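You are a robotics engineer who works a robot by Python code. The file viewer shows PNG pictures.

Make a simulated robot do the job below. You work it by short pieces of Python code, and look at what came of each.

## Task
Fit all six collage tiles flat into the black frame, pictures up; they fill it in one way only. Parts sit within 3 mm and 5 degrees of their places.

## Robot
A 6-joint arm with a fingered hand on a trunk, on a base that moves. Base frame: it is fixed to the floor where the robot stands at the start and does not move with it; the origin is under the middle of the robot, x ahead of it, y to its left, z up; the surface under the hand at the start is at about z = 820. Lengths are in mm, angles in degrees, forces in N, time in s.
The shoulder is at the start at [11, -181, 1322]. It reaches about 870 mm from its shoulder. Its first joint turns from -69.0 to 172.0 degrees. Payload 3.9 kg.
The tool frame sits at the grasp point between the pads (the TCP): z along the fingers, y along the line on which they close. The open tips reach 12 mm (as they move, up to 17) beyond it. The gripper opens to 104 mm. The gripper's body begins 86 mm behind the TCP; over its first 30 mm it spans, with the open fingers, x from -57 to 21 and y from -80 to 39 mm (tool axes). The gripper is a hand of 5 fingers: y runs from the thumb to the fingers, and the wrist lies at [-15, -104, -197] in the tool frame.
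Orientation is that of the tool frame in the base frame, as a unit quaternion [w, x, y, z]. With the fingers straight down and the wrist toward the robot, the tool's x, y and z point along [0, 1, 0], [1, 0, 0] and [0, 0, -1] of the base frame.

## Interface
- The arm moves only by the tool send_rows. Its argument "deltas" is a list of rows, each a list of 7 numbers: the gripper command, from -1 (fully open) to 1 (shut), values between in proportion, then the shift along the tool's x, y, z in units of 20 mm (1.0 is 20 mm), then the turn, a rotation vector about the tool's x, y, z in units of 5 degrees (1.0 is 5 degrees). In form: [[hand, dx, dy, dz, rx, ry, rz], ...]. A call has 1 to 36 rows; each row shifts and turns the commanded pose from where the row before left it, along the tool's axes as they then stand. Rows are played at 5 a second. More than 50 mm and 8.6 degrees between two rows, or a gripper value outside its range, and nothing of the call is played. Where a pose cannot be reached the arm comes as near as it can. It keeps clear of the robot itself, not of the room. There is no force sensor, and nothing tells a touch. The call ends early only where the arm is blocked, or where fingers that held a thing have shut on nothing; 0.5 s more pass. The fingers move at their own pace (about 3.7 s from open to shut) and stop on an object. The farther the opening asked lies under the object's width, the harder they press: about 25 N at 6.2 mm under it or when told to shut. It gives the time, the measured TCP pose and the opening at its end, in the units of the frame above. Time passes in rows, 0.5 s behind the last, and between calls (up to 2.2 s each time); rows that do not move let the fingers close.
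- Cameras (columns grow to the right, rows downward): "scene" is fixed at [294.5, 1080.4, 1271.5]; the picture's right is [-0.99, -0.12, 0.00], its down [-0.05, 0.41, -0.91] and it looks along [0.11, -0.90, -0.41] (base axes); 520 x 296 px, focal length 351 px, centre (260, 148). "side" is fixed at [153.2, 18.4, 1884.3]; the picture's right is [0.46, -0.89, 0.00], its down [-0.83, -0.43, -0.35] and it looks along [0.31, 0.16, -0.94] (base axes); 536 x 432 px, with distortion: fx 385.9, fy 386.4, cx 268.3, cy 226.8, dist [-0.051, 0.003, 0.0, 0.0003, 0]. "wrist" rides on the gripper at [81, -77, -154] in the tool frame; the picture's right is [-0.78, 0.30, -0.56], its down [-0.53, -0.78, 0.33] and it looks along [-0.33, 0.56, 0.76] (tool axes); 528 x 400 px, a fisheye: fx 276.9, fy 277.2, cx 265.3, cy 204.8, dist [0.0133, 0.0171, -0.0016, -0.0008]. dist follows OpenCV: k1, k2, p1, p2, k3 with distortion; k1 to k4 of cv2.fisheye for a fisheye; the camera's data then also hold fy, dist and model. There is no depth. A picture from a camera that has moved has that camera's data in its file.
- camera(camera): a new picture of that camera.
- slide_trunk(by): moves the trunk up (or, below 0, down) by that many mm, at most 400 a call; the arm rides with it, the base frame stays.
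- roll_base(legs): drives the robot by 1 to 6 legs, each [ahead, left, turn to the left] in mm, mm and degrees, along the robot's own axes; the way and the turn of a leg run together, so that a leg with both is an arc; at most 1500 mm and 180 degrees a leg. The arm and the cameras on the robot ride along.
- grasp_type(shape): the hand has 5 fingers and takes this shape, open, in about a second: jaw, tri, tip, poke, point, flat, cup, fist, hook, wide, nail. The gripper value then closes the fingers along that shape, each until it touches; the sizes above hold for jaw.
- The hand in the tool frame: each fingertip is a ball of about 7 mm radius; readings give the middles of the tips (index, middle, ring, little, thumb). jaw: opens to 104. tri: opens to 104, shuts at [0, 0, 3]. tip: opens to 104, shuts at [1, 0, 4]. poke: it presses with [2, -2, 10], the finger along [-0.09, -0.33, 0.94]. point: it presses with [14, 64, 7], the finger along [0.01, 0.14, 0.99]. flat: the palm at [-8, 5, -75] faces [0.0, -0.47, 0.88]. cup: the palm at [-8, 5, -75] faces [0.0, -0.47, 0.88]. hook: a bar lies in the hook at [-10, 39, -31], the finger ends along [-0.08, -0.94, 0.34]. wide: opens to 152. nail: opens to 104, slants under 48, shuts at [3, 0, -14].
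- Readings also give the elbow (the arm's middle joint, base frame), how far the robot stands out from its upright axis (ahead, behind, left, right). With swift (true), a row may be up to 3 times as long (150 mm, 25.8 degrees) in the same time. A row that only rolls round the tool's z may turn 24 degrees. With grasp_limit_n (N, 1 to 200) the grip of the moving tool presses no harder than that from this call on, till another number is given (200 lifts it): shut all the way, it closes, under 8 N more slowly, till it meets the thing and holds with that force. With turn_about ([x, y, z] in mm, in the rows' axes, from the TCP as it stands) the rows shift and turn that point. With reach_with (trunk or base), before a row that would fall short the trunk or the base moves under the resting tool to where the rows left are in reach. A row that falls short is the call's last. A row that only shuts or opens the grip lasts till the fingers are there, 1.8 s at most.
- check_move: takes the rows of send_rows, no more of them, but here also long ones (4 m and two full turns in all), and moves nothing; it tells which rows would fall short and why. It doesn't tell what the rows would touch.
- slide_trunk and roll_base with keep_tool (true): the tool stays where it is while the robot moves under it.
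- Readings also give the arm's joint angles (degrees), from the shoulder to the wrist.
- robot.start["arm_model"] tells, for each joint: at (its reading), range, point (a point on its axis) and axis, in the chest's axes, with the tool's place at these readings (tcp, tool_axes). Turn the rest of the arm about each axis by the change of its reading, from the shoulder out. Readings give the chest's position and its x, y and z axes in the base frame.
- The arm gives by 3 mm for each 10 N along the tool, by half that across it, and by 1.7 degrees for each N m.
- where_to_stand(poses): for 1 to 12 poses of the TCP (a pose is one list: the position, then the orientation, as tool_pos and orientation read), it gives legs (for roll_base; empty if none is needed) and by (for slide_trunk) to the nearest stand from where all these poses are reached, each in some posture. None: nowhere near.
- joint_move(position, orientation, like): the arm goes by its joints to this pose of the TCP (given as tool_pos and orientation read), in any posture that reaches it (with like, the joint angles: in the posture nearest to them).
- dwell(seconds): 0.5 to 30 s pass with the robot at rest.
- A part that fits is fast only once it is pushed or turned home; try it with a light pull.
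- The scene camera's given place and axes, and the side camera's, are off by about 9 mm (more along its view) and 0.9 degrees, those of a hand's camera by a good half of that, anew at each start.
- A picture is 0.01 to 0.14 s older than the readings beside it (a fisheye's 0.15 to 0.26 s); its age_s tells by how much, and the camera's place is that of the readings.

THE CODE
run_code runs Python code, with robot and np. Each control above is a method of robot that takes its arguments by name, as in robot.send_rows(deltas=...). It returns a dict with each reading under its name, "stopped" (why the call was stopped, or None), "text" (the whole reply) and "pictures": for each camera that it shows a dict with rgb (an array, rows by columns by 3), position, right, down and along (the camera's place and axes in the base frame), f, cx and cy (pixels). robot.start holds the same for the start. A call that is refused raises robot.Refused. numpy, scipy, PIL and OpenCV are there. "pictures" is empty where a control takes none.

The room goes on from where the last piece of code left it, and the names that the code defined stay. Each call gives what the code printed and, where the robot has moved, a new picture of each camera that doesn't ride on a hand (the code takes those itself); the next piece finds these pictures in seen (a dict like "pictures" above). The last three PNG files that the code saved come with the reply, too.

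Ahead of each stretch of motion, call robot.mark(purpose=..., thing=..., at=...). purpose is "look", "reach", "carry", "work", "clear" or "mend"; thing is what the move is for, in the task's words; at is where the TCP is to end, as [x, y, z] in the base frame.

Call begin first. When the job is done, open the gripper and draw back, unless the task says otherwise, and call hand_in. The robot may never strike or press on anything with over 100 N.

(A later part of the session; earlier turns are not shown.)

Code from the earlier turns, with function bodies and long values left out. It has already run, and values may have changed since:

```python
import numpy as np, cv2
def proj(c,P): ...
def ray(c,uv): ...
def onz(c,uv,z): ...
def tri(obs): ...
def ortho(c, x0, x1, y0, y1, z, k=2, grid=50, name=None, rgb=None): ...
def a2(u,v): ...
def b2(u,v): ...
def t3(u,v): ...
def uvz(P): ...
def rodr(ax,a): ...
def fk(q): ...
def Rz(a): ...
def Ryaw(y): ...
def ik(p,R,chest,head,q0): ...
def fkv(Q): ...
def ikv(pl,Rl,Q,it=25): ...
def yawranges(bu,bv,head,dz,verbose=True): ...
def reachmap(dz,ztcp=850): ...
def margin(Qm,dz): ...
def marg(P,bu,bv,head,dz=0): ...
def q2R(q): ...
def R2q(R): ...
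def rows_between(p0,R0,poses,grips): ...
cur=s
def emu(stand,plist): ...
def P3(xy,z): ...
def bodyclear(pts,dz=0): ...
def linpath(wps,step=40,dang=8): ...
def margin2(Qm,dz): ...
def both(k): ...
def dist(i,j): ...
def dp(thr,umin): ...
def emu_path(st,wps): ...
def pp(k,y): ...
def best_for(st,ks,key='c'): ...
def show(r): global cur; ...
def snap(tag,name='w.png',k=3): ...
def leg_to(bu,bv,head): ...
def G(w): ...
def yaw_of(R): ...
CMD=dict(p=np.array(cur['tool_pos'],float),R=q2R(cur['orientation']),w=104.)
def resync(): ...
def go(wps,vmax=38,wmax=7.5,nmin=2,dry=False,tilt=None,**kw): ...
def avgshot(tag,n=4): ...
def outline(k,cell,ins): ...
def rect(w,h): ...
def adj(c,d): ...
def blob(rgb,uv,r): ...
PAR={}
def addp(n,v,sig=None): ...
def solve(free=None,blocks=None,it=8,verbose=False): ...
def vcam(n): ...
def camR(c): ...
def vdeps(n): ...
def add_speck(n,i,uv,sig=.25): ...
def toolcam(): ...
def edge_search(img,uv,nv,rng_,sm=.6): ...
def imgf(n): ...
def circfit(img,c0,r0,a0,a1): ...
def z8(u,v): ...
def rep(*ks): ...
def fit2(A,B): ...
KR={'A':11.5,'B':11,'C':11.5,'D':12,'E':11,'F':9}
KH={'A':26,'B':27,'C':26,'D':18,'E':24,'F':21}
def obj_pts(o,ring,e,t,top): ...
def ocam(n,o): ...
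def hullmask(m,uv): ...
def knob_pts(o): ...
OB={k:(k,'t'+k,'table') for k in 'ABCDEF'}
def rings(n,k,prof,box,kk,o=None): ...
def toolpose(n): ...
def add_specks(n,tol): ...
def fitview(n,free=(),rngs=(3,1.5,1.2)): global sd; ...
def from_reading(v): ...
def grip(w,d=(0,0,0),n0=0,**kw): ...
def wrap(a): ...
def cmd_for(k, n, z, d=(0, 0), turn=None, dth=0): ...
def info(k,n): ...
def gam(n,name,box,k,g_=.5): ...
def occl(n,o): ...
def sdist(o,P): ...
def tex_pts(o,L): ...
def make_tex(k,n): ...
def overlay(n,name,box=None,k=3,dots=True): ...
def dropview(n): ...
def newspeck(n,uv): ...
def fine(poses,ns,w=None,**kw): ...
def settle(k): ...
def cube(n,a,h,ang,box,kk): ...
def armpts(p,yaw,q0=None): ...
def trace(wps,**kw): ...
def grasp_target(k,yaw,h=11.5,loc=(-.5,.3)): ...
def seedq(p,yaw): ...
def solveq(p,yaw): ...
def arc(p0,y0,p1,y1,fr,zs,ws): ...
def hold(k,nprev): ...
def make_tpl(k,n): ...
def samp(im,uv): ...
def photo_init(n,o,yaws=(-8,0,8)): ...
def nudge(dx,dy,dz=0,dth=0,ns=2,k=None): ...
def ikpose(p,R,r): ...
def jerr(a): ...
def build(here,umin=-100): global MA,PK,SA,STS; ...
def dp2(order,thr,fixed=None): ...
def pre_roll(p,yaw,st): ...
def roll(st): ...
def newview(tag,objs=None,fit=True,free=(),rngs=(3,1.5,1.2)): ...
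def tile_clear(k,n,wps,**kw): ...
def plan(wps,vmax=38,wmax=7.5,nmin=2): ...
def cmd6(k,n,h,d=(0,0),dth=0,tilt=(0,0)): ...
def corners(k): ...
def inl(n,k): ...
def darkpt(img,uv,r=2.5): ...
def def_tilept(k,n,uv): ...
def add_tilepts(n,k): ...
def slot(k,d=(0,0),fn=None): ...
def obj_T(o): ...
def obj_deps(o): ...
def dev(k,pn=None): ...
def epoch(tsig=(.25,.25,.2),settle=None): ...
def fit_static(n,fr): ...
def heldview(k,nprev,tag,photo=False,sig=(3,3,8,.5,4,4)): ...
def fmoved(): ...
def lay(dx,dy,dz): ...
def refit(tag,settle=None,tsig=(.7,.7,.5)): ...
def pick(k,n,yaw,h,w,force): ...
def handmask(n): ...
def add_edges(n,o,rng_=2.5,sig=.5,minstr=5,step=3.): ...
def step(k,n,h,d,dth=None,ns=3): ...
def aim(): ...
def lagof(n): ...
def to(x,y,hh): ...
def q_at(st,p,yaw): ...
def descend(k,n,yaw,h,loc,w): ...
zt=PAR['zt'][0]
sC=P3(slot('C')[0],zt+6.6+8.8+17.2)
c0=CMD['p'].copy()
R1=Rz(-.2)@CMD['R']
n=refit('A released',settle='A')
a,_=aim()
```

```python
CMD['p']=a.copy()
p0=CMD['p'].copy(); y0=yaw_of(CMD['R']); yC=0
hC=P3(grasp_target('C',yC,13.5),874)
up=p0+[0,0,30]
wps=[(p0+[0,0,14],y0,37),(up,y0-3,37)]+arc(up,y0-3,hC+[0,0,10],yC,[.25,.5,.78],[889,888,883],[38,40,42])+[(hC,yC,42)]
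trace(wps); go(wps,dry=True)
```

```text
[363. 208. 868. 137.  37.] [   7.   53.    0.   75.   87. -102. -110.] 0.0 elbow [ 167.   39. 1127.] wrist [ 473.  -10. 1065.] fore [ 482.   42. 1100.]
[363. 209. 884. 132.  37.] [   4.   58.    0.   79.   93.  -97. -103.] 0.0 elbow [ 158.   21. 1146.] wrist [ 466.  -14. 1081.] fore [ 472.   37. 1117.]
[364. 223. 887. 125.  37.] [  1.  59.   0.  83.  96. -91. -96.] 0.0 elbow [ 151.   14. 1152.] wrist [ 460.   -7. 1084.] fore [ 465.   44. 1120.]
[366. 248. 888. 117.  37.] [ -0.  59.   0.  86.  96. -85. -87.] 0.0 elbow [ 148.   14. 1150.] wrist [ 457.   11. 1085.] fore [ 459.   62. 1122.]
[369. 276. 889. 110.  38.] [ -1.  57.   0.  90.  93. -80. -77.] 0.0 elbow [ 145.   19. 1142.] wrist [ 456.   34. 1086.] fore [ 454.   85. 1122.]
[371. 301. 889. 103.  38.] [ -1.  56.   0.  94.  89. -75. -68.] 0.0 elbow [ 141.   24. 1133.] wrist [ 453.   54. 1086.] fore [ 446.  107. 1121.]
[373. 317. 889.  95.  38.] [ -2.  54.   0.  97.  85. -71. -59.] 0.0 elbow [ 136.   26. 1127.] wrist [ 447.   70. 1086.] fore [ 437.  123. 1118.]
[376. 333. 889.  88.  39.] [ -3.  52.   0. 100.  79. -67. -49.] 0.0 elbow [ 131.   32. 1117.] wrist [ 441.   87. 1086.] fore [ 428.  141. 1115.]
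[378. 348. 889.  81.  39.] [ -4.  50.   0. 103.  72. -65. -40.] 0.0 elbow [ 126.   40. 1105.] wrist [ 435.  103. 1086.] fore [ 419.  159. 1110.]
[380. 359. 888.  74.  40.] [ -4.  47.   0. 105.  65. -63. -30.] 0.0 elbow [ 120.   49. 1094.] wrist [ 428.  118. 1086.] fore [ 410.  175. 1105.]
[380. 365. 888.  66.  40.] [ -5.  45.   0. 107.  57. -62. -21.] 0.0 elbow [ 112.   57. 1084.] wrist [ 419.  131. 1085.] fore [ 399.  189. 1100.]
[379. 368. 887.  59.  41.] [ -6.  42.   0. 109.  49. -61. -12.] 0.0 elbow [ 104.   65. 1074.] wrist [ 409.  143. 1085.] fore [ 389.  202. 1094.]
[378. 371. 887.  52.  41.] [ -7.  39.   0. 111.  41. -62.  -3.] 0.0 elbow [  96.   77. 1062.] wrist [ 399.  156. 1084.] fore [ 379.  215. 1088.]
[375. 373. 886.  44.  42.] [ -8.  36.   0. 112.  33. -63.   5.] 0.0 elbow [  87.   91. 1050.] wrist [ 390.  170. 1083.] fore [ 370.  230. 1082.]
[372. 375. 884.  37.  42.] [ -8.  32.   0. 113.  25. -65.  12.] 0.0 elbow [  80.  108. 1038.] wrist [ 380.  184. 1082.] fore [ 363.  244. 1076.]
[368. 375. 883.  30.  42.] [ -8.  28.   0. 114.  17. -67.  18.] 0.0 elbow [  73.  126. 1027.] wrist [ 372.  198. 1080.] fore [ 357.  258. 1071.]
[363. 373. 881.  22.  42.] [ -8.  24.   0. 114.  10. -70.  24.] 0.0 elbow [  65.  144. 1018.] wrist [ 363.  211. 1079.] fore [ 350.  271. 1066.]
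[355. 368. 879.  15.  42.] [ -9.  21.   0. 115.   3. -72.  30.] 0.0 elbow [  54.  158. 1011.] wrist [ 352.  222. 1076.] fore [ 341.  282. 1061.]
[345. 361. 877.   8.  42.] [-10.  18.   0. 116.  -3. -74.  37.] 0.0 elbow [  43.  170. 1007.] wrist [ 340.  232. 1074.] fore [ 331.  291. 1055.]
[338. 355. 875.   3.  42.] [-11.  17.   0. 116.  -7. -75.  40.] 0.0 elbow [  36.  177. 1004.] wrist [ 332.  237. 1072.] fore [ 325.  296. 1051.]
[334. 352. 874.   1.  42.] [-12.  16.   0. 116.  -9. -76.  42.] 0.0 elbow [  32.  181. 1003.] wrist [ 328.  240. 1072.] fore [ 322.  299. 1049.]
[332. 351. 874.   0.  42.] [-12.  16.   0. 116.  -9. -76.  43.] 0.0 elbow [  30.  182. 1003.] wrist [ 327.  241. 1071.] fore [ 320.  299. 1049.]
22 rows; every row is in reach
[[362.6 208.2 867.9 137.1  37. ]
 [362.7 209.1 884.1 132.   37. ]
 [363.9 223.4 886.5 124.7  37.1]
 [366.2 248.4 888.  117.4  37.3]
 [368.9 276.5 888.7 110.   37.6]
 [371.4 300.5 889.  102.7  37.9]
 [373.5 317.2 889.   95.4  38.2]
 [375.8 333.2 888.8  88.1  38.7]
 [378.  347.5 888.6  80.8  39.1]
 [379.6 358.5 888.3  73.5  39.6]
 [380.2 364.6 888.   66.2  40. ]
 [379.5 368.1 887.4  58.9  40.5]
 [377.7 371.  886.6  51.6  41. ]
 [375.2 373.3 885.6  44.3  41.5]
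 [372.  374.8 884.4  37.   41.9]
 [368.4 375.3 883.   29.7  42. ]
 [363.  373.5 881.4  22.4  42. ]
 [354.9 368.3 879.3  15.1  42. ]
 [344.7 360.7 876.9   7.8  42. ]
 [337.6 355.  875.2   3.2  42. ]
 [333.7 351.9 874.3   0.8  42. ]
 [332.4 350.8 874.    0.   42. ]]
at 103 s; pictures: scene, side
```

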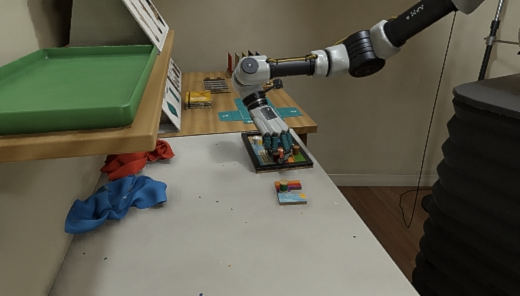

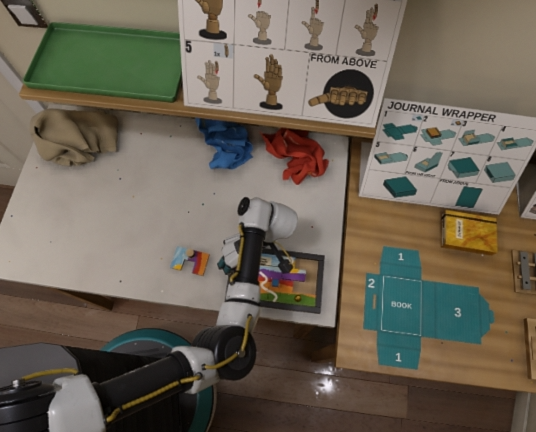

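```python
wps=[(p0+[0,0,14],y0,37),(up,y0-3,37),(P3([365,285],888),103,38),(P3([358,330],886),66,40),(P3([345,347],881),28,42),(hC,yC,42)]
trace(wps)
robot.mark(purpose='reach',thing='U-shaped collage tile with the green spool',at=[float(v) for v in grasp_target('C',yC,13.5)])
r=go(wps)
```

```text
[363. 208. 868. 137.  37.] [   7.   53.    0.   75.   87. -102. -110.] 0.0 elbow [ 167.   39. 1127.] wrist [ 473.  -10. 1065.] fore [ 482.   42. 1100.]
[363. 209. 884. 132.  37.] [   4.   58.    0.   79.   93.  -97. -103.] 0.0 elbow [ 158.   21. 1146.] wrist [ 466.  -14. 1081.] fore [ 472.   37. 1117.]
[363. 222. 886. 125.  37.] [  1.  59.   0.  83.  96. -90. -96.] 0.0 elbow [ 150.   14. 1153.] wrist [ 458.   -8. 1083.] fore [ 464.   43. 1120.]
[364. 245. 887. 117.  37.] [ -1.  60.   0.  87.  97. -84. -87.] 0.0 elbow [ 145.   11. 1153.] wrist [ 454.    8. 1084.] fore [ 456.   60. 1121.]
[365. 268. 888. 110.  38.] [ -3.  59.   0.  91.  95. -78. -78.] 0.0 elbow [ 140.   11. 1151.] wrist [ 449.   27. 1085.] fore [ 448.   79. 1121.]
[365. 285. 888. 103.  38.] [ -5.  59.   0.  95.  93. -72. -69.] 0.0 elbow [ 134.    9. 1150.] wrist [ 442.   42. 1085.] fore [ 437.   95. 1119.]
[365. 297. 888.  95.  38.] [ -8.  60.   0.  98.  91. -65. -60.] 0.0 elbow [ 127.    4. 1153.] wrist [ 432.   54. 1085.] fore [ 424.  108. 1116.]
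[363. 307. 888.  88.  39.] [-11.  60.   0. 102.  87. -59. -50.] 0.0 elbow [ 119.    1. 1154.] wrist [ 421.   66. 1085.] fore [ 409.  122. 1112.]
[362. 316. 887.  81.  39.] [-14.  60.   0. 106.  80. -54. -40.] 0.0 elbow [ 111.    0. 1153.] wrist [ 410.   79. 1084.] fore [ 393.  136. 1107.]
[360. 324. 887.  74.  40.] [-16.  59.   0. 109.  72. -51. -28.] 0.0 elbow [ 102.    2. 1147.] wrist [ 398.   93. 1084.] fore [ 378.  150. 1100.]
[358. 330. 886.  66.  40.] [-17.  57.   0. 112.  63. -49. -16.] 0.0 elbow [  92.    6. 1138.] wrist [ 387.  106. 1083.] fore [ 363.  163. 1093.]
[356. 334. 885.  59.  40.] [-18.  54.   0. 114.  53. -49.  -5.] 0.0 elbow [  82.   13. 1124.] wrist [ 376.  119. 1083.] fore [ 350.  176. 1085.]
[354. 338. 885.  52.  41.] [-19.  50.   0. 116.  43. -51.   4.] 0.0 elbow [  72.   25. 1108.] wrist [ 366.  133. 1082.] fore [ 340.  190. 1079.]
[351. 342. 884.  44.  41.] [-18.  45.   0. 117.  35. -55.  13.] 0.0 elbow [  62.   40. 1090.] wrist [ 356.  148. 1081.] fore [ 331.  205. 1073.]
[349. 345. 883.  37.  42.] [-18.  40.   0. 118.  26. -58.  19.] 0.0 elbow [  53.   59. 1071.] wrist [ 348.  163. 1080.] fore [ 325.  221. 1068.]
[346. 347. 881.  30.  42.] [-17.  35.   0. 118.  19. -62.  25.] 0.0 elbow [  45.   81. 1053.] wrist [ 341.  179. 1078.] fore [ 321.  236. 1064.]
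[343. 348. 880.  22.  42.] [-16.  30.   0. 118.  12. -66.  30.] 0.0 elbow [  39.  105. 1037.] wrist [ 335.  194. 1077.] fore [ 318.  252. 1060.]
[340. 349. 878.  15.  42.] [-14.  25.   0. 118.   4. -70.  34.] 0.0 elbow [  35.  131. 1023.] wrist [ 331.  210. 1075.] fore [ 318.  268. 1057.]
[336. 350. 876.   8.  42.] [-13.  20.   0. 117.  -2. -73.  38.] 0.0 elbow [  32.  156. 1012.] wrist [ 328.  225. 1074.] fore [ 318.  284. 1053.]
[334. 351. 875.   3.  42.] [-12.  18.   0. 117.  -6. -75.  41.] 0.0 elbow [  31.  172. 1006.] wrist [ 327.  235. 1072.] fore [ 320.  293. 1050.]
[333. 351. 874.   1.  42.] [-12.  16.   0. 116.  -9. -76.  43.] 0.0 elbow [  30.  179. 1004.] wrist [ 327.  240. 1071.] fore [ 320.  298. 1049.]
[332. 351. 874.  -0.  42.] [-12.  16.   0. 116.  -9. -76.  43.] 0.0 elbow [  30.  182. 1003.] wrist [ 327.  241. 1071.] fore [ 320.  299. 1049.]
t 108.3 pos [331.2, 351.9, 875.7] yaw -0.24 zaxis [ 0.0071  0.0014 -1.    ] w 41.8 stopped None base [-169.9, 418.0, 35.9] q [-11.9, 15.4, 0.0, 116.8, -9.8, -75.9, 43.3] chestz 1321.7
22 rows; cmd [332.45 350.83 874.  ] err [-1.25  1.07  1.7 ]
at 108 s; pictures: scene, side
```

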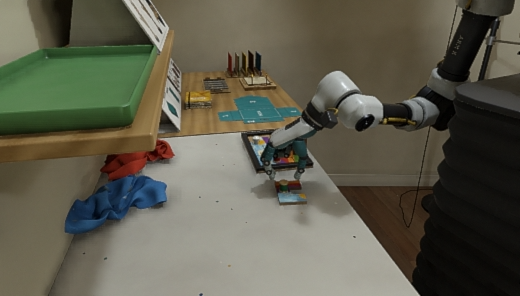

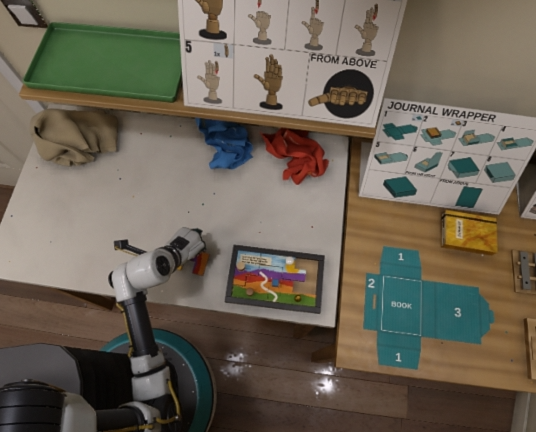

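```python
n=newview('C hover',rngs=(6,4,2,1.2)); l=lagof(n); print(PAR['tC'])
overlay(n,'a.png',(100,100,528,400),3)
```

```text
w59 C hover specks 7 {'C': (35, 0.07), 'fr': (32, 0.07)}
  vis tool [331.42 350.46 875.23] yaw -0.09 tilt [0.49 0.31] | vis-cmd [-1.03 -0.37  1.23] -0.09 | vis-read [ 0.22 -1.44 -0.47]
vw59 [-0.2  -1.83 -0.48  0.06 -0.07  0.16] +- [0.32 0.21 0.24 0.05 0.08 0.02]
  lag (layout) [-0.04 -1.23  0.16]
[332.74958871 350.32880625  13.20896843]
at 108 s; pictures: scene, side, a.png
```

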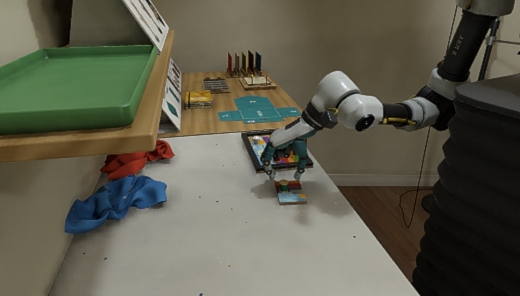

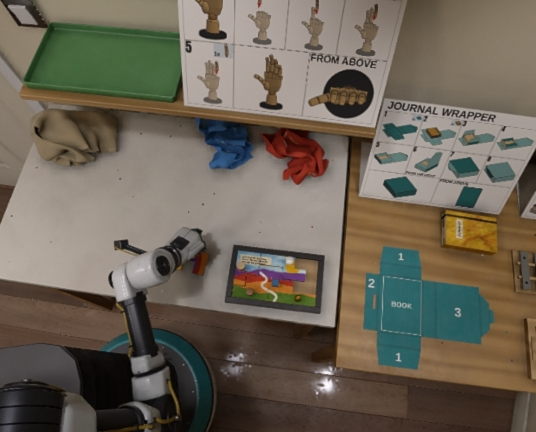

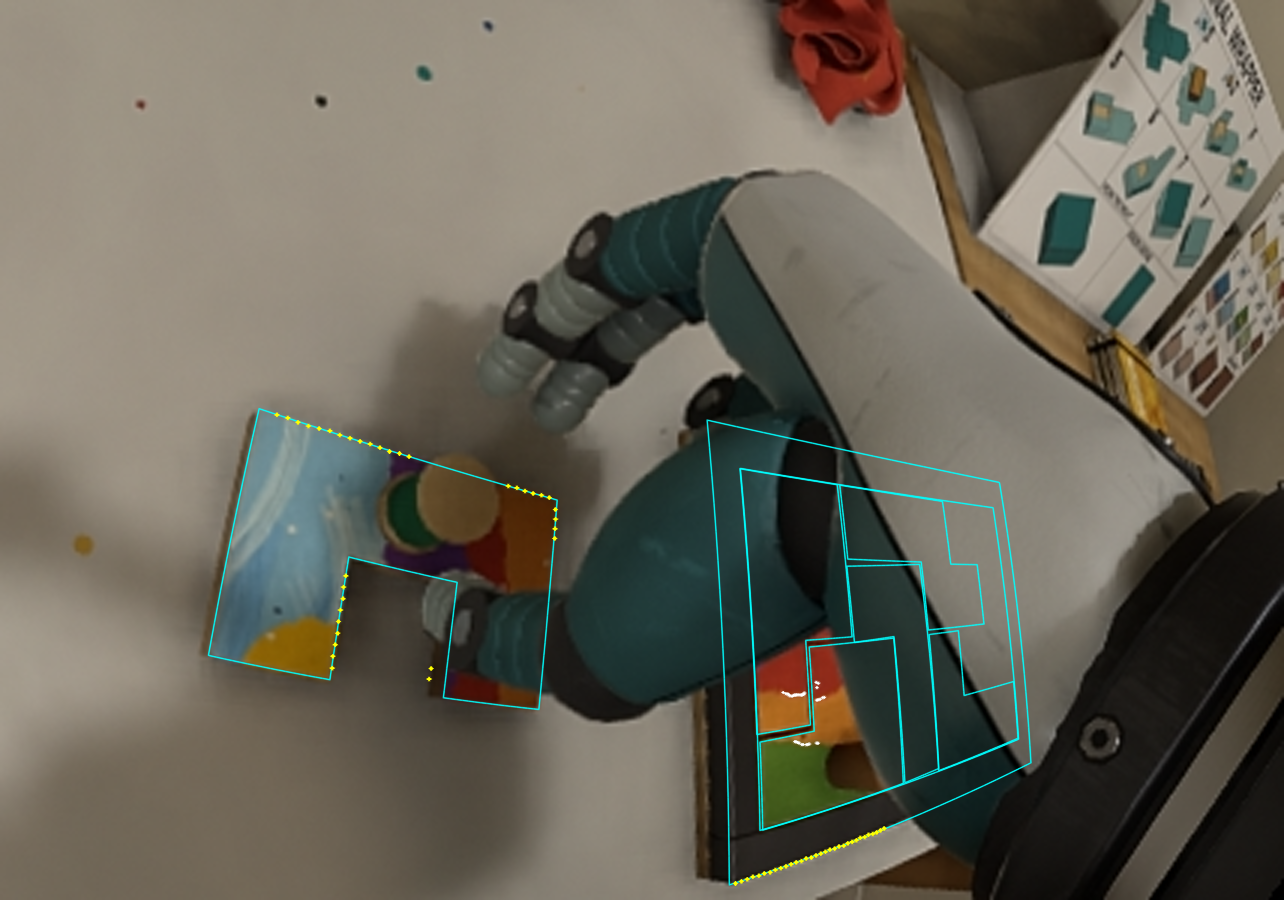

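```python
make_tex('C',n); make_tpl('C',n); nC0=n
n=pick('C',n,yC,13.5,37,18)
overlay(n,'a.png',(100,180,400,400),4)
```

```text
tex C 181
  lag (layout) [-0.04 -1.23  0.16]
t 109.6 pos [332.7, 349.9, 847.7] yaw -0.24 zaxis [ 0.0071  0.0042 -1.    ] w 38.2 stopped None base [-169.9, 418.0, 35.9] q [-12.3, 14.3, 0.0, 111.9, -11.1, -70.7, 43.9] chestz 1321.7
5 rows; cmd [333.08 350.47 845.97] err [-0.38 -0.57  1.73]
w60 C at specks 7 {'C': (60, 0.11), 'fr': (19, 0.06)}
  vis tool [332.82 350.16 848.57] yaw -0.19 tilt [0.44 0.3 ] | vis-cmd [-0.26 -0.3   2.59] -0.19 | vis-read [0.12 0.26 0.87]
vw60 [-0.27  0.28  0.66 -0.01 -0.14  0.  ] +- [0.23 0.19 0.21 0.06 0.07 0.03]
knob in tool [ 0.07 -0.22 18.66]
t 110.5 pos [332.3, 351.2, 846.3] yaw -0.24 zaxis [ 0.0071  0.0042 -1.    ] w 20.6 stopped None base [-169.9, 418.0, 35.9] q [-12.4, 14.2, 0.0, 111.7, -11.1, -70.4, 44.0] chestz 1321.7
[[9.2, 16.6, 4.0], [-9.0, 16.8, 4.2], [-25.4, -7.3, -55.0], [-36.7, -7.0, -61.1], [0.2, -16.7, 3.3]]
w61 grip C specks 7 {'C': (72, 0.12), 'fr': (17, 0.06)}
  vis tool [332.93 350.32 846.13] yaw -0.20 tilt [0.46 0.35] | vis-cmd [-0.01 -0.2   1.18] -0.20 | vis-read [ 0.63 -0.88 -0.17]
vw61 [ 0.45 -0.91 -0.25  0.02 -0.08 -0.02] +- [0.31 0.26 0.3  0.07 0.08 0.04]
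hC53 [332.74 350.4   13.19 821.07   0.15   0.01] +- [0.19 0.17 0.12 0.26 0.26 0.34]
  tile C dev [-336.87   20.93   82.95] above table -0.03 | in tool [-0.07 -0.39 25.06] yaw 13.39 normal [0.21 0.47]
at 111 s; pictures: scene, side, a.png
```

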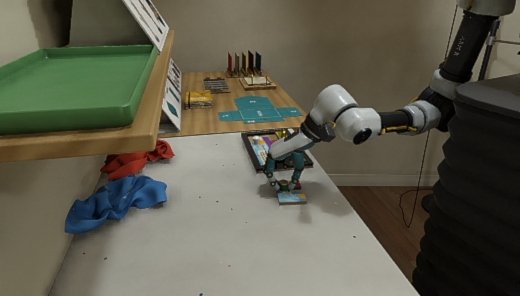

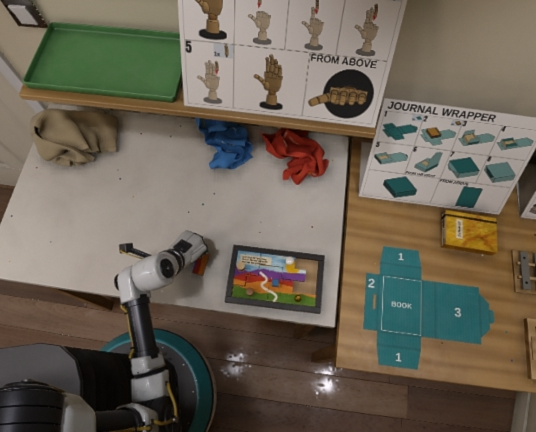

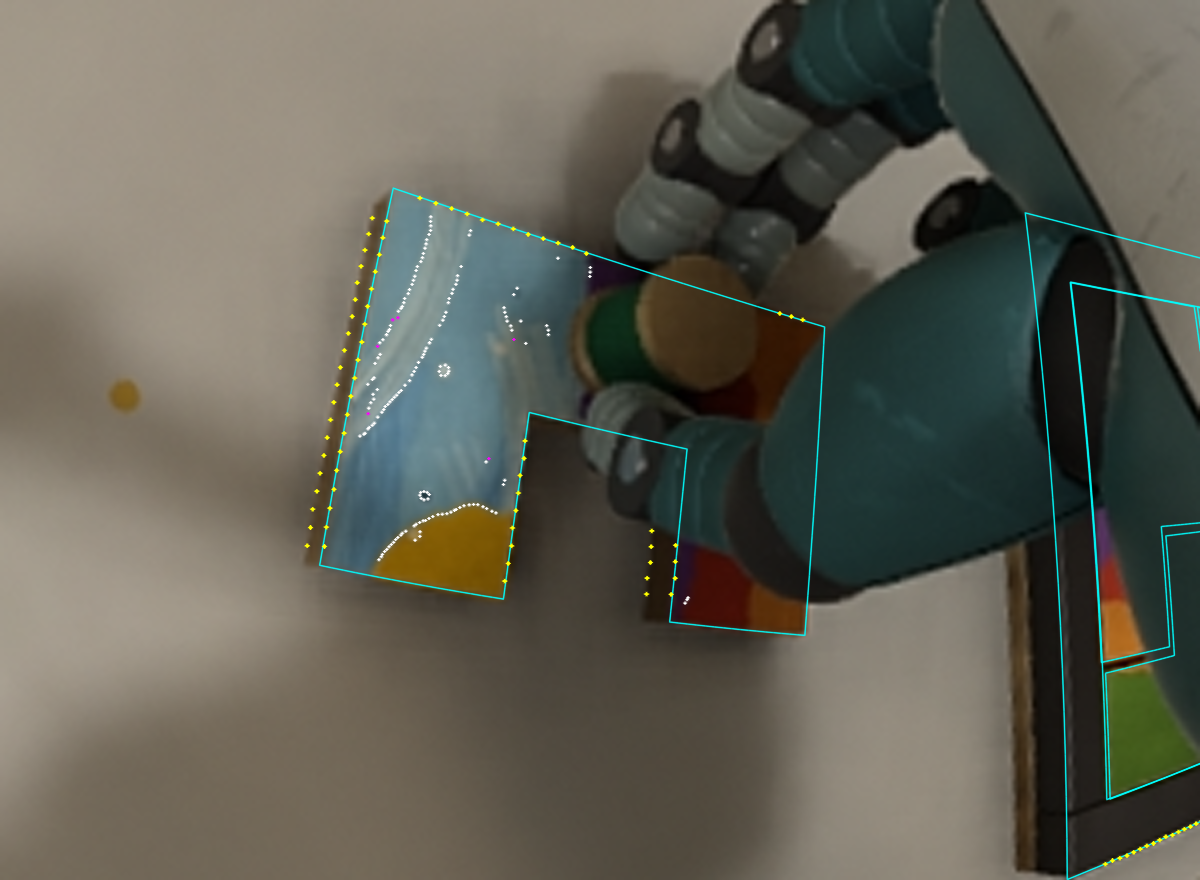

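```python
l=lagof(n); w0=CMD['w']
pH,yH=cmd_for('C',n,zt+24,(.6,.2)); pH=pH+l; p0=CMD['p'].copy(); y0=yaw_of(CMD['R']); print(pH,yH)
wps=[(p0+[0,0,14],y0,w0),(P3([350,325],890),-8,w0),(P3([395,235],900),-28,w0),(P3([432,115],900),-58,w0),(P3(pH+[3,3,0],892),yH+4,w0),(pH,yH,w0)]
trace(wps); tile_clear('C',n,wps); go(wps,dry=True)
print({k:(obj_T(o)[1].round(),KR[k],KH[k]) for k,o in OB.items() if k!='fr'})
```

```text
lag (layout) [0.56 0.74 0.02]
[430.84033447  26.32296528 868.9961586 ] -82.95378648831745
[333. 351. 860.  -0.   0.] [-12.  15.   0. 113. -10. -73.  44.] 0.0 elbow [  27.  185. 1004.] wrist [ 327.  241. 1057.] fore [ 321.  299. 1033.]
[342. 337. 883.  -4.   0.] [-11.  19.   0. 116.  -8. -78.  48.] 0.0 elbow [  38.  167. 1010.] wrist [ 333.  233. 1080.] fore [ 327.  290. 1055.]
[358. 310. 893. -12.   0.] [-11.  25.   0. 115.  -6. -82.  57.] 0.0 elbow [  51.  139. 1022.] wrist [ 344.  215. 1090.] fore [ 336.  270. 1062.]
[375. 278. 898. -19.   0.] [-11.  32.   0. 114.  -3. -83.  66.] 0.0 elbow [  61.  106. 1040.] wrist [ 355.  190. 1095.] fore [ 345.  244. 1063.]
[391. 245. 900. -26.   0.] [-12.  38.   0. 111.   1. -84.  75.] 0.0 elbow [  70.   77. 1061.] wrist [ 366.  165. 1097.] fore [ 354.  216. 1062.]
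[403. 215. 900. -33.   0.] [-13.  43.   0. 108.   5. -85.  83.] 0.0 elbow [  77.   56. 1079.] wrist [ 376.  142. 1097.] fore [ 363.  191. 1060.]
[415. 186. 900. -40.   0.] [-13.  47.   0. 105.   8. -86.  89.] 0.0 elbow [  85.   43. 1094.] wrist [ 387.  120. 1097.] fore [ 374.  168. 1060.]
[425. 157. 900. -47.   0.] [-12.  50.   0. 101.  11. -87.  95.] 0.0 elbow [  93.   33. 1106.] wrist [ 398.   97. 1097.] fore [ 384.  146. 1059.]
[431. 129. 900. -55.   0.] [-12.  52.   0.  98.  15. -88. 100.] 0.0 elbow [  99.   24. 1119.] wrist [ 406.   75. 1097.] fore [ 393.  123. 1059.]
[433.  98. 900. -62.   0.] [-13.  56.   0.  95.  19. -88. 106.] 0.0 elbow [ 102.   13. 1135.] wrist [ 410.   50. 1097.] fore [ 397.   98. 1059.]
[433.  62. 898. -69.   0.] [-15.  59.   0.  91.  24. -88. 111.] 0.0 elbow [ 104.    2. 1152.] wrist [ 412.   19. 1095.] fore [ 399.   68. 1058.]
[434.  34. 894. -76.   0.] [-14.  60.   0.  86.  26. -88. 114.] 0.0 elbow [ 109.    2. 1154.] wrist [ 416.   -6. 1091.] fore [ 407.   44. 1054.]
[433.  27. 885. -81.   0.] [-10.  57.   0.  82.  24. -90. 114.] 0.0 elbow [ 114.   13. 1139.] wrist [ 421.  -12. 1082.] fore [ 416.   38. 1045.]
[431.  26. 873. -82.   0.] [ -8.  54.   0.  79.  21. -90. 114.] 0.0 elbow [ 117.   23. 1126.] wrist [ 422.  -13. 1070.] fore [ 419.   38. 1033.]
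[431.  26. 869. -83.   0.] [ -7.  53.   0.  78.  20. -90. 114.] 0.0 elbow [ 118.   26. 1123.] wrist [ 423.  -13. 1066.] fore [ 420.   38. 1029.]
87A/h14 72A/h37 44A/h48 17A/h52 14A/h54 14A/h55 14A/h55 24B/h55 16B/h55 16B/h54 15B/h53 11B/h49 3B/h39 4B/h27 4B/h24
15 rows; every row is in reach
[[332.9 350.5 859.6  -0.    0. ]
 [342.3 337.  882.7  -4.4   0. ]
 [358.4 310.5 893.3 -11.7   0. ]
 [375.4 278.4 897.8 -18.6   0. ]
 [390.8 245.3 899.9 -25.6   0. ]
 [403.1 214.6 900.  -32.9   0. ]
 [414.8 185.6 900.  -40.1   0. ]
 [424.6 157.2 900.  -47.3   0. ]
 [430.8 128.7 900.  -54.6   0. ]
 [432.6  98.  899.8 -61.8   0. ]
 [433.4  62.4 898.1 -69.1   0. ]
 [433.8  34.4 894.3 -76.3   0. ]
 [433.   27.5 884.9 -80.8   0. ]
 [431.4  26.4 872.9 -82.4   0. ]
 [430.8  26.3 869.  -83.    0. ]]
{'A': (array([364., 208., 828.]), 11, 25.5), 'B': (array([438.,  98., 828.]), 12, 23), 'C': (array([333., 350., 821.]), 11, 25.5), 'D': (array([366., 105., 828.]), 12, 20), 'E': (array([314., 154., 828.]), 10.5, 23), 'F': (array([358.,  34., 828.]), 10, 22)}
at 111 s; pictures: scene, side
```

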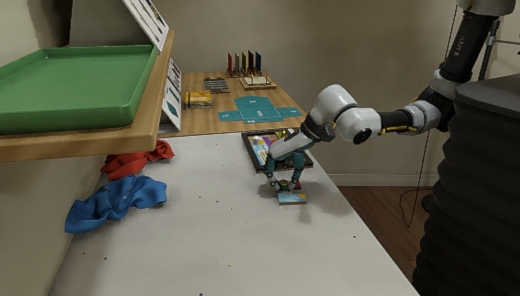

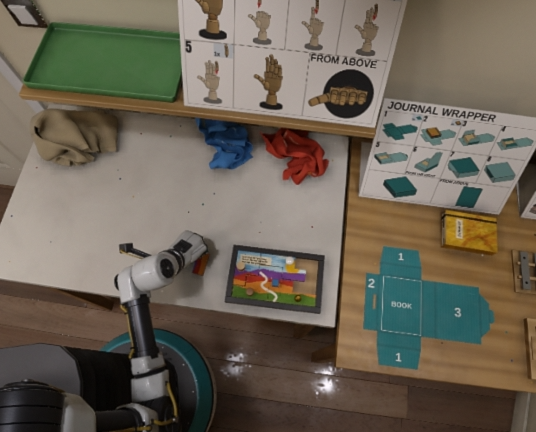

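```python
pH,yH=cmd_for('C',n,zt+41,(1.2,.2)); pH=pH+l
wps=[(p0+[0,0,14],y0,w0),(P3([350,325],890),-8,w0),(P3([395,235],900),-29,w0),(P3([428,115],900),-60,w0),(P3(pH+[1,22,0],896),yH+6,w0),(pH,yH,w0)]
tile_clear('C',n,wps)
robot.mark(purpose='carry',thing='U-shaped collage tile with the green spool',at=[float(v) for v in cmd_for('C',n,zt+6.6,(.6,.2))[0]+l])
r=go(wps)
```

```text
87A/h14 72A/h37 46A/h48 19A/h52 14A/h54 14A/h55 14A/h55 19A/h55 19B/h55 16B/h55 15B/h54 13B/h51 9B/h47 4B/h42 5B/h41
t 114.0 pos [429.9, 25.2, 883.4] yaw -83.35 zaxis [ 0.0076  0.0065 -0.9999] w 12.4 stopped None base [-169.9, 418.0, 35.9] q [-11.7, 58.3, 0.0, 84.0, 25.9, -91.3, 118.2] chestz 1321.5
15 rows; cmd [431.05  25.76 886.  ] err [-1.15 -0.56 -2.6 ]
at 114 s; pictures: scene, side
```

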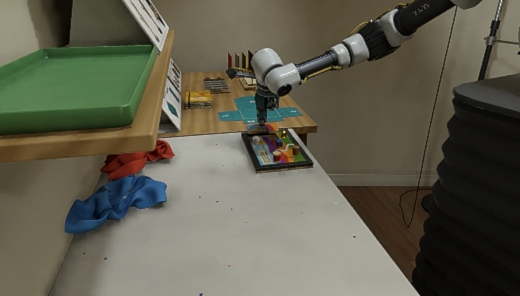

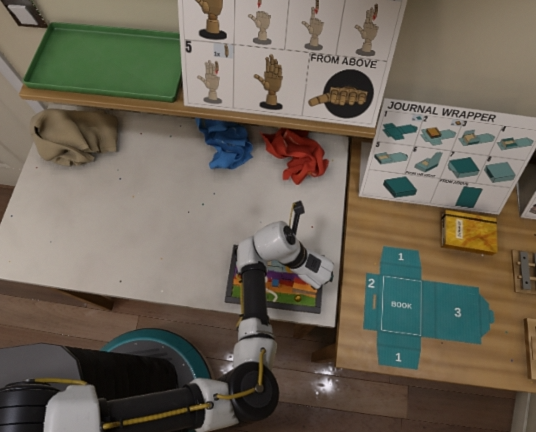

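```python
n=heldview('C',n,'C over',photo=True); l=lagof(n); a,_=aim(); print('read-aim (layout)',(Rz(69.8)@(np.array(cur['tool_pos'])-a)).round(2), cur['fingertips'])
overlay(n,'a.png',(100,130,400,400),4); gam(n,'b.png',(100,130,400,400),4,.7)
```

```text
photo [ 19.1    1.41   1.21  -2.57   3.25 -32.21] cost/pt 1.927
w62 C over specks 2 {'B': (22, 0.15), 'C': (68, 0.16), 'fr': (40, 0.11)}
  vis tool [430.3   25.98 885.11] yaw -82.82 tilt [0.2  0.46] | vis-cmd [-0.75  0.22 -0.89] 0.13 | vis-read [0.4  0.78 1.71]
vw62 [0.37 0.86 1.68 0.16 0.22 0.41] +- [0.44 0.62 0.3  0.14 0.09 0.14]
hC54 [431.32  25.7  -73.85 860.24   2.41  -1.64] +- [0.36 0.38 0.18 0.31 0.35 0.31]
fr54 [381.99 111.9  -69.87] +- [0.23 0.46 0.17]
dA54 [-0.45  0.95 -0.05] +- [0.25 0.25 0.2 ]
dB54 [ 0.7   0.64 -0.21] +- [0.15 0.12 0.14]
dD54 [ 0.76 -0.17  1.44] +- [0.18 0.14 0.17]
dE54 [ 1.15 -0.94  0.39] +- [0.25 0.25 0.2 ]
dF54 [ 1.23 -0.54  0.17] +- [0.18 0.13 0.16]
  tile C dev [ 1.91  0.65 -3.98] above table 39.14 | in tool [ 0.87  0.59 24.87] yaw 8.97 normal [-1.67  1.76]
  corners (col,row):dx,dy,h  (5, 0):5.4,3.8,42.6 (5, 1):3.2,3.9,41.3 (6, 1):3.1,1.7,40.3 (6, 2):0.8,1.8,39.0 (5, 2):0.9,4.0,40.1 (5, 3):-1.3,4.1,38.8 (7, 3):-1.5,-0.3,36.8 (7, 0):5.2,-0.6,40.5
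  inliers 214 frame moved [-0.27 -1.16  0.25]
  lag (layout) [-0.48  1.16 -0.44]
read-aim (layout) [ 0.11  0.52 -2.14] [[9.6, 12.7, 3.7], [-8.4, 12.0, 3.2], [-24.8, -4.0, -66.0], [-36.9, -5.3, -70.1], [1.2, -12.6, 3.4]]
at 114 s; pictures: scene, side, a.png, b.png
```

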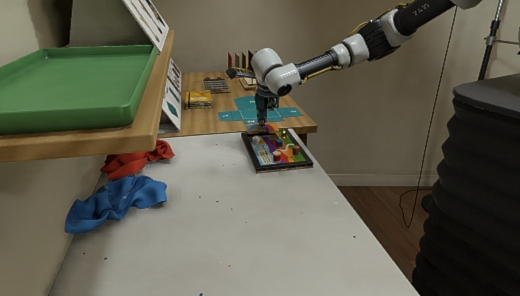

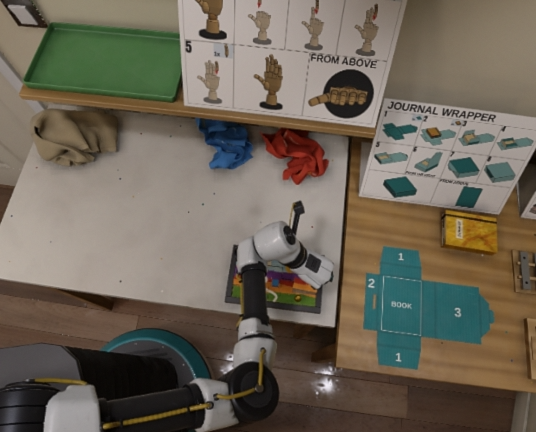

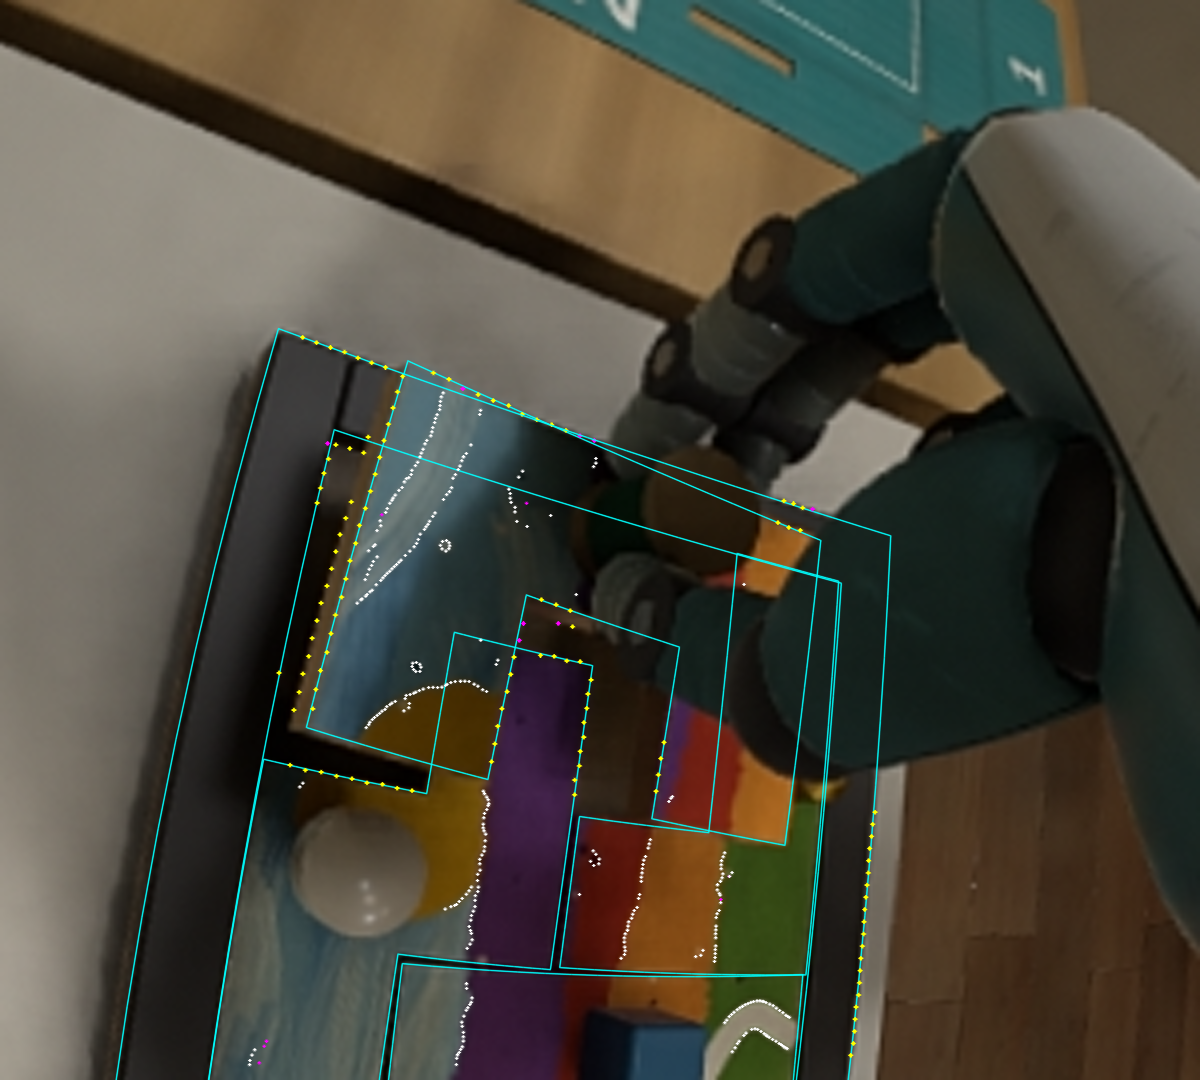

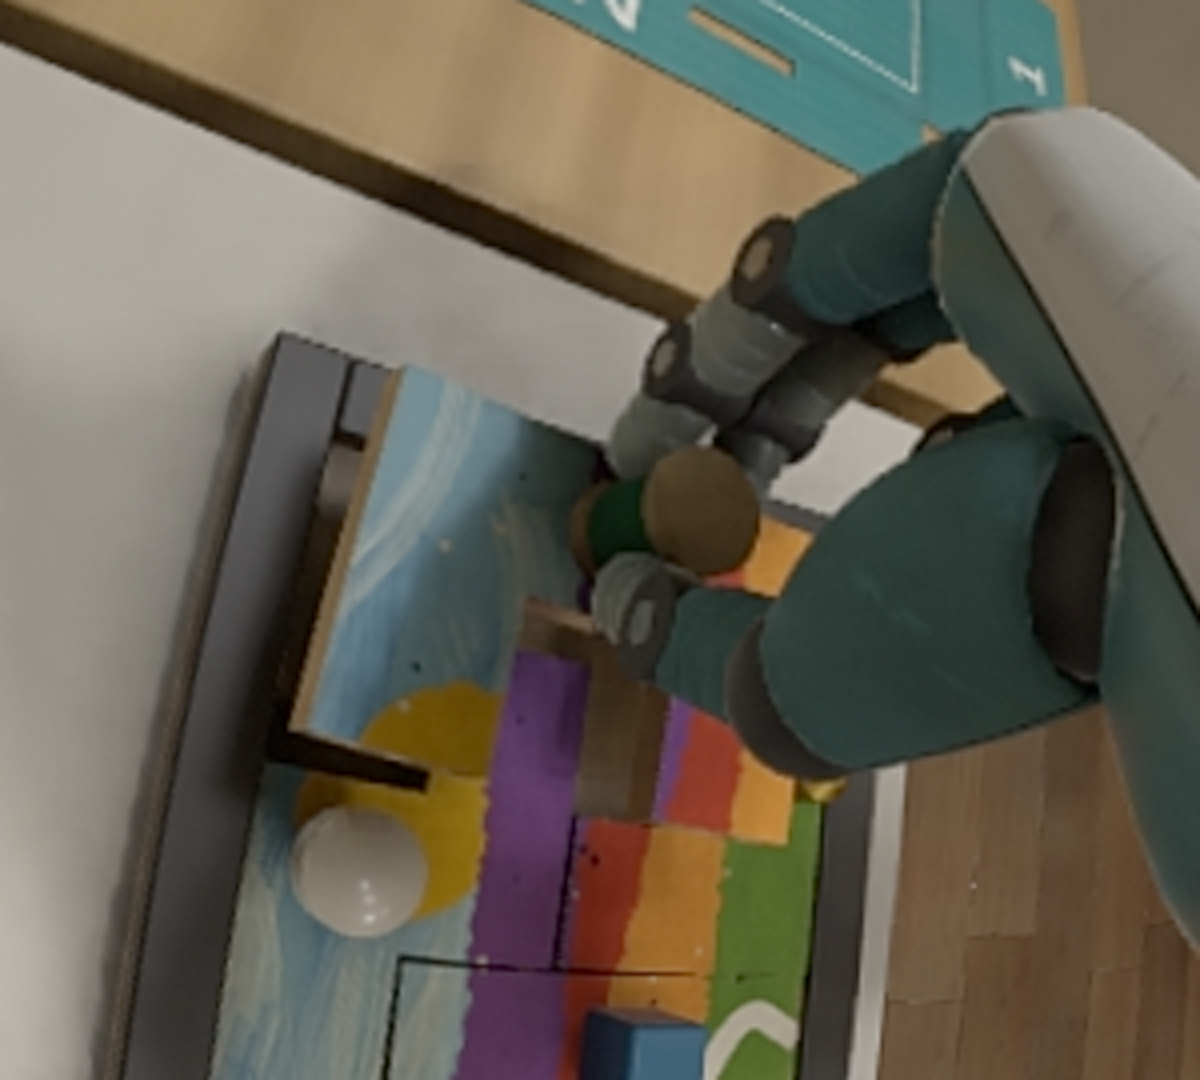

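```python
pa,Ra=cmd6('C',n,31,(1.2,.4)); pb,Rb=cmd6('C',n,19,(.6,.3))
r=fine([(pa+.7*l,Ra),(pb+.7*l+[0,0,2],Rb),(pb+.7*l,Rb)],[2,2,2])
```

```text
t 115.3 pos [429.7, 28.5, 866.0] yaw -79.30 zaxis [-0.0166 -0.0377 -0.9992] w 12.4 stopped None base [-169.9, 418.0, 35.9] q [-7.9, 52.3, 0.0, 80.1, 17.2, -90.5, 111.2] chestz 1321.5
[[9.6, 12.7, 3.7], [-8.4, 12.0, 3.2], [-24.8, -4.0, -66.0], [-36.9, -5.3, -70.1], [1.2, -12.6, 3.4]]
at 115 s; pictures: scene, side
```

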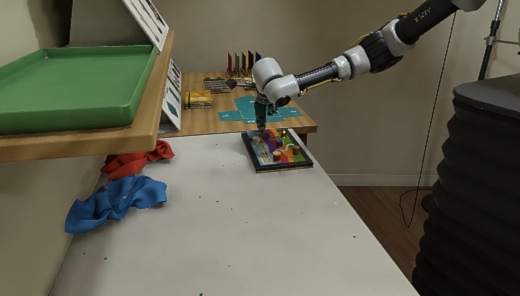

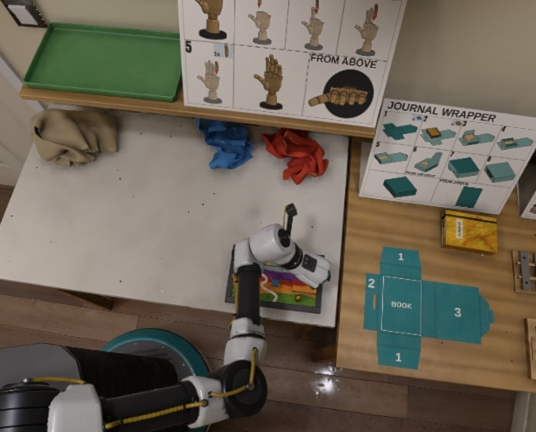

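```python
n=heldview('C',n,'C low'); l=lagof(n); a,_=aim(); print('read-aim (layout)',(Rz(69.8)@(np.array(cur['tool_pos'])-a)).round(2), cur['fingertips'])
overlay(n,'a.png',(110,180,350,400),5); gam(n,'b.png',(110,180,350,400),5,.6)
```

```text
w63 C low specks 1 {'B': (6, 0.13), 'C': (74, 0.11), 'fr': (43, 0.12)}
  vis tool [430.8   27.66 865.6 ] yaw -79.22 tilt [-1.22 -2.09] | vis-cmd [-0.73 -0.83  0.07] -0.25 | vis-read [ 1.1  -0.84 -0.4 ]
vw63 [ 1.67 -1.04 -0.53  0.07  0.2  -0.02] +- [0.53 0.59 0.39 0.15 0.1  0.27]
hC55 [431.22  26.43 -70.32 840.81   0.21   0.09] +- [0.4  0.67 0.29 0.31 0.35 0.29]
fr55 [382.16 111.18 -69.8 ] +- [0.35 0.88 0.29]
dA55 [-0.45  0.95 -0.05] +- [0.25 0.25 0.2 ]
dB55 [ 0.53  0.59 -0.2 ] +- [0.16 0.16 0.14]
dD55 [ 0.71 -0.19  1.39] +- [0.18 0.16 0.18]
dE55 [ 1.15 -0.94  0.39] +- [0.25 0.25 0.2 ]
dF55 [ 1.14 -0.47  0.18] +- [0.18 0.14 0.16]
  tile C dev [ 0.47  0.78 -0.52] above table 19.71 | in tool [ 0.87  0.5  24.81] yaw 8.90 normal [-1.54  2.05]
  corners (col,row):dx,dy,h  (5, 0):0.9,1.2,19.9 (5, 1):0.6,1.2,19.9 (6, 1):0.6,0.9,19.8 (6, 2):0.3,0.9,19.8 (5, 2):0.3,1.2,19.9 (5, 3):0.0,1.2,19.9 (7, 3):0.0,0.6,19.7 (7, 0):0.9,0.6,19.6
  inliers 214 frame moved [ 0.47 -1.24  0.32]
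  lag (layout) [0.48 0.76 0.46]
read-aim (layout) [-0.69  0.02  0.87] [[9.6, 12.7, 3.7], [-8.4, 12.0, 3.2], [-24.8, -4.0, -66.0], [-36.9, -5.3, -70.1], [1.2, -12.6, 3.4]]
at 115 s; pictures: scene, side, a.png, b.png
```

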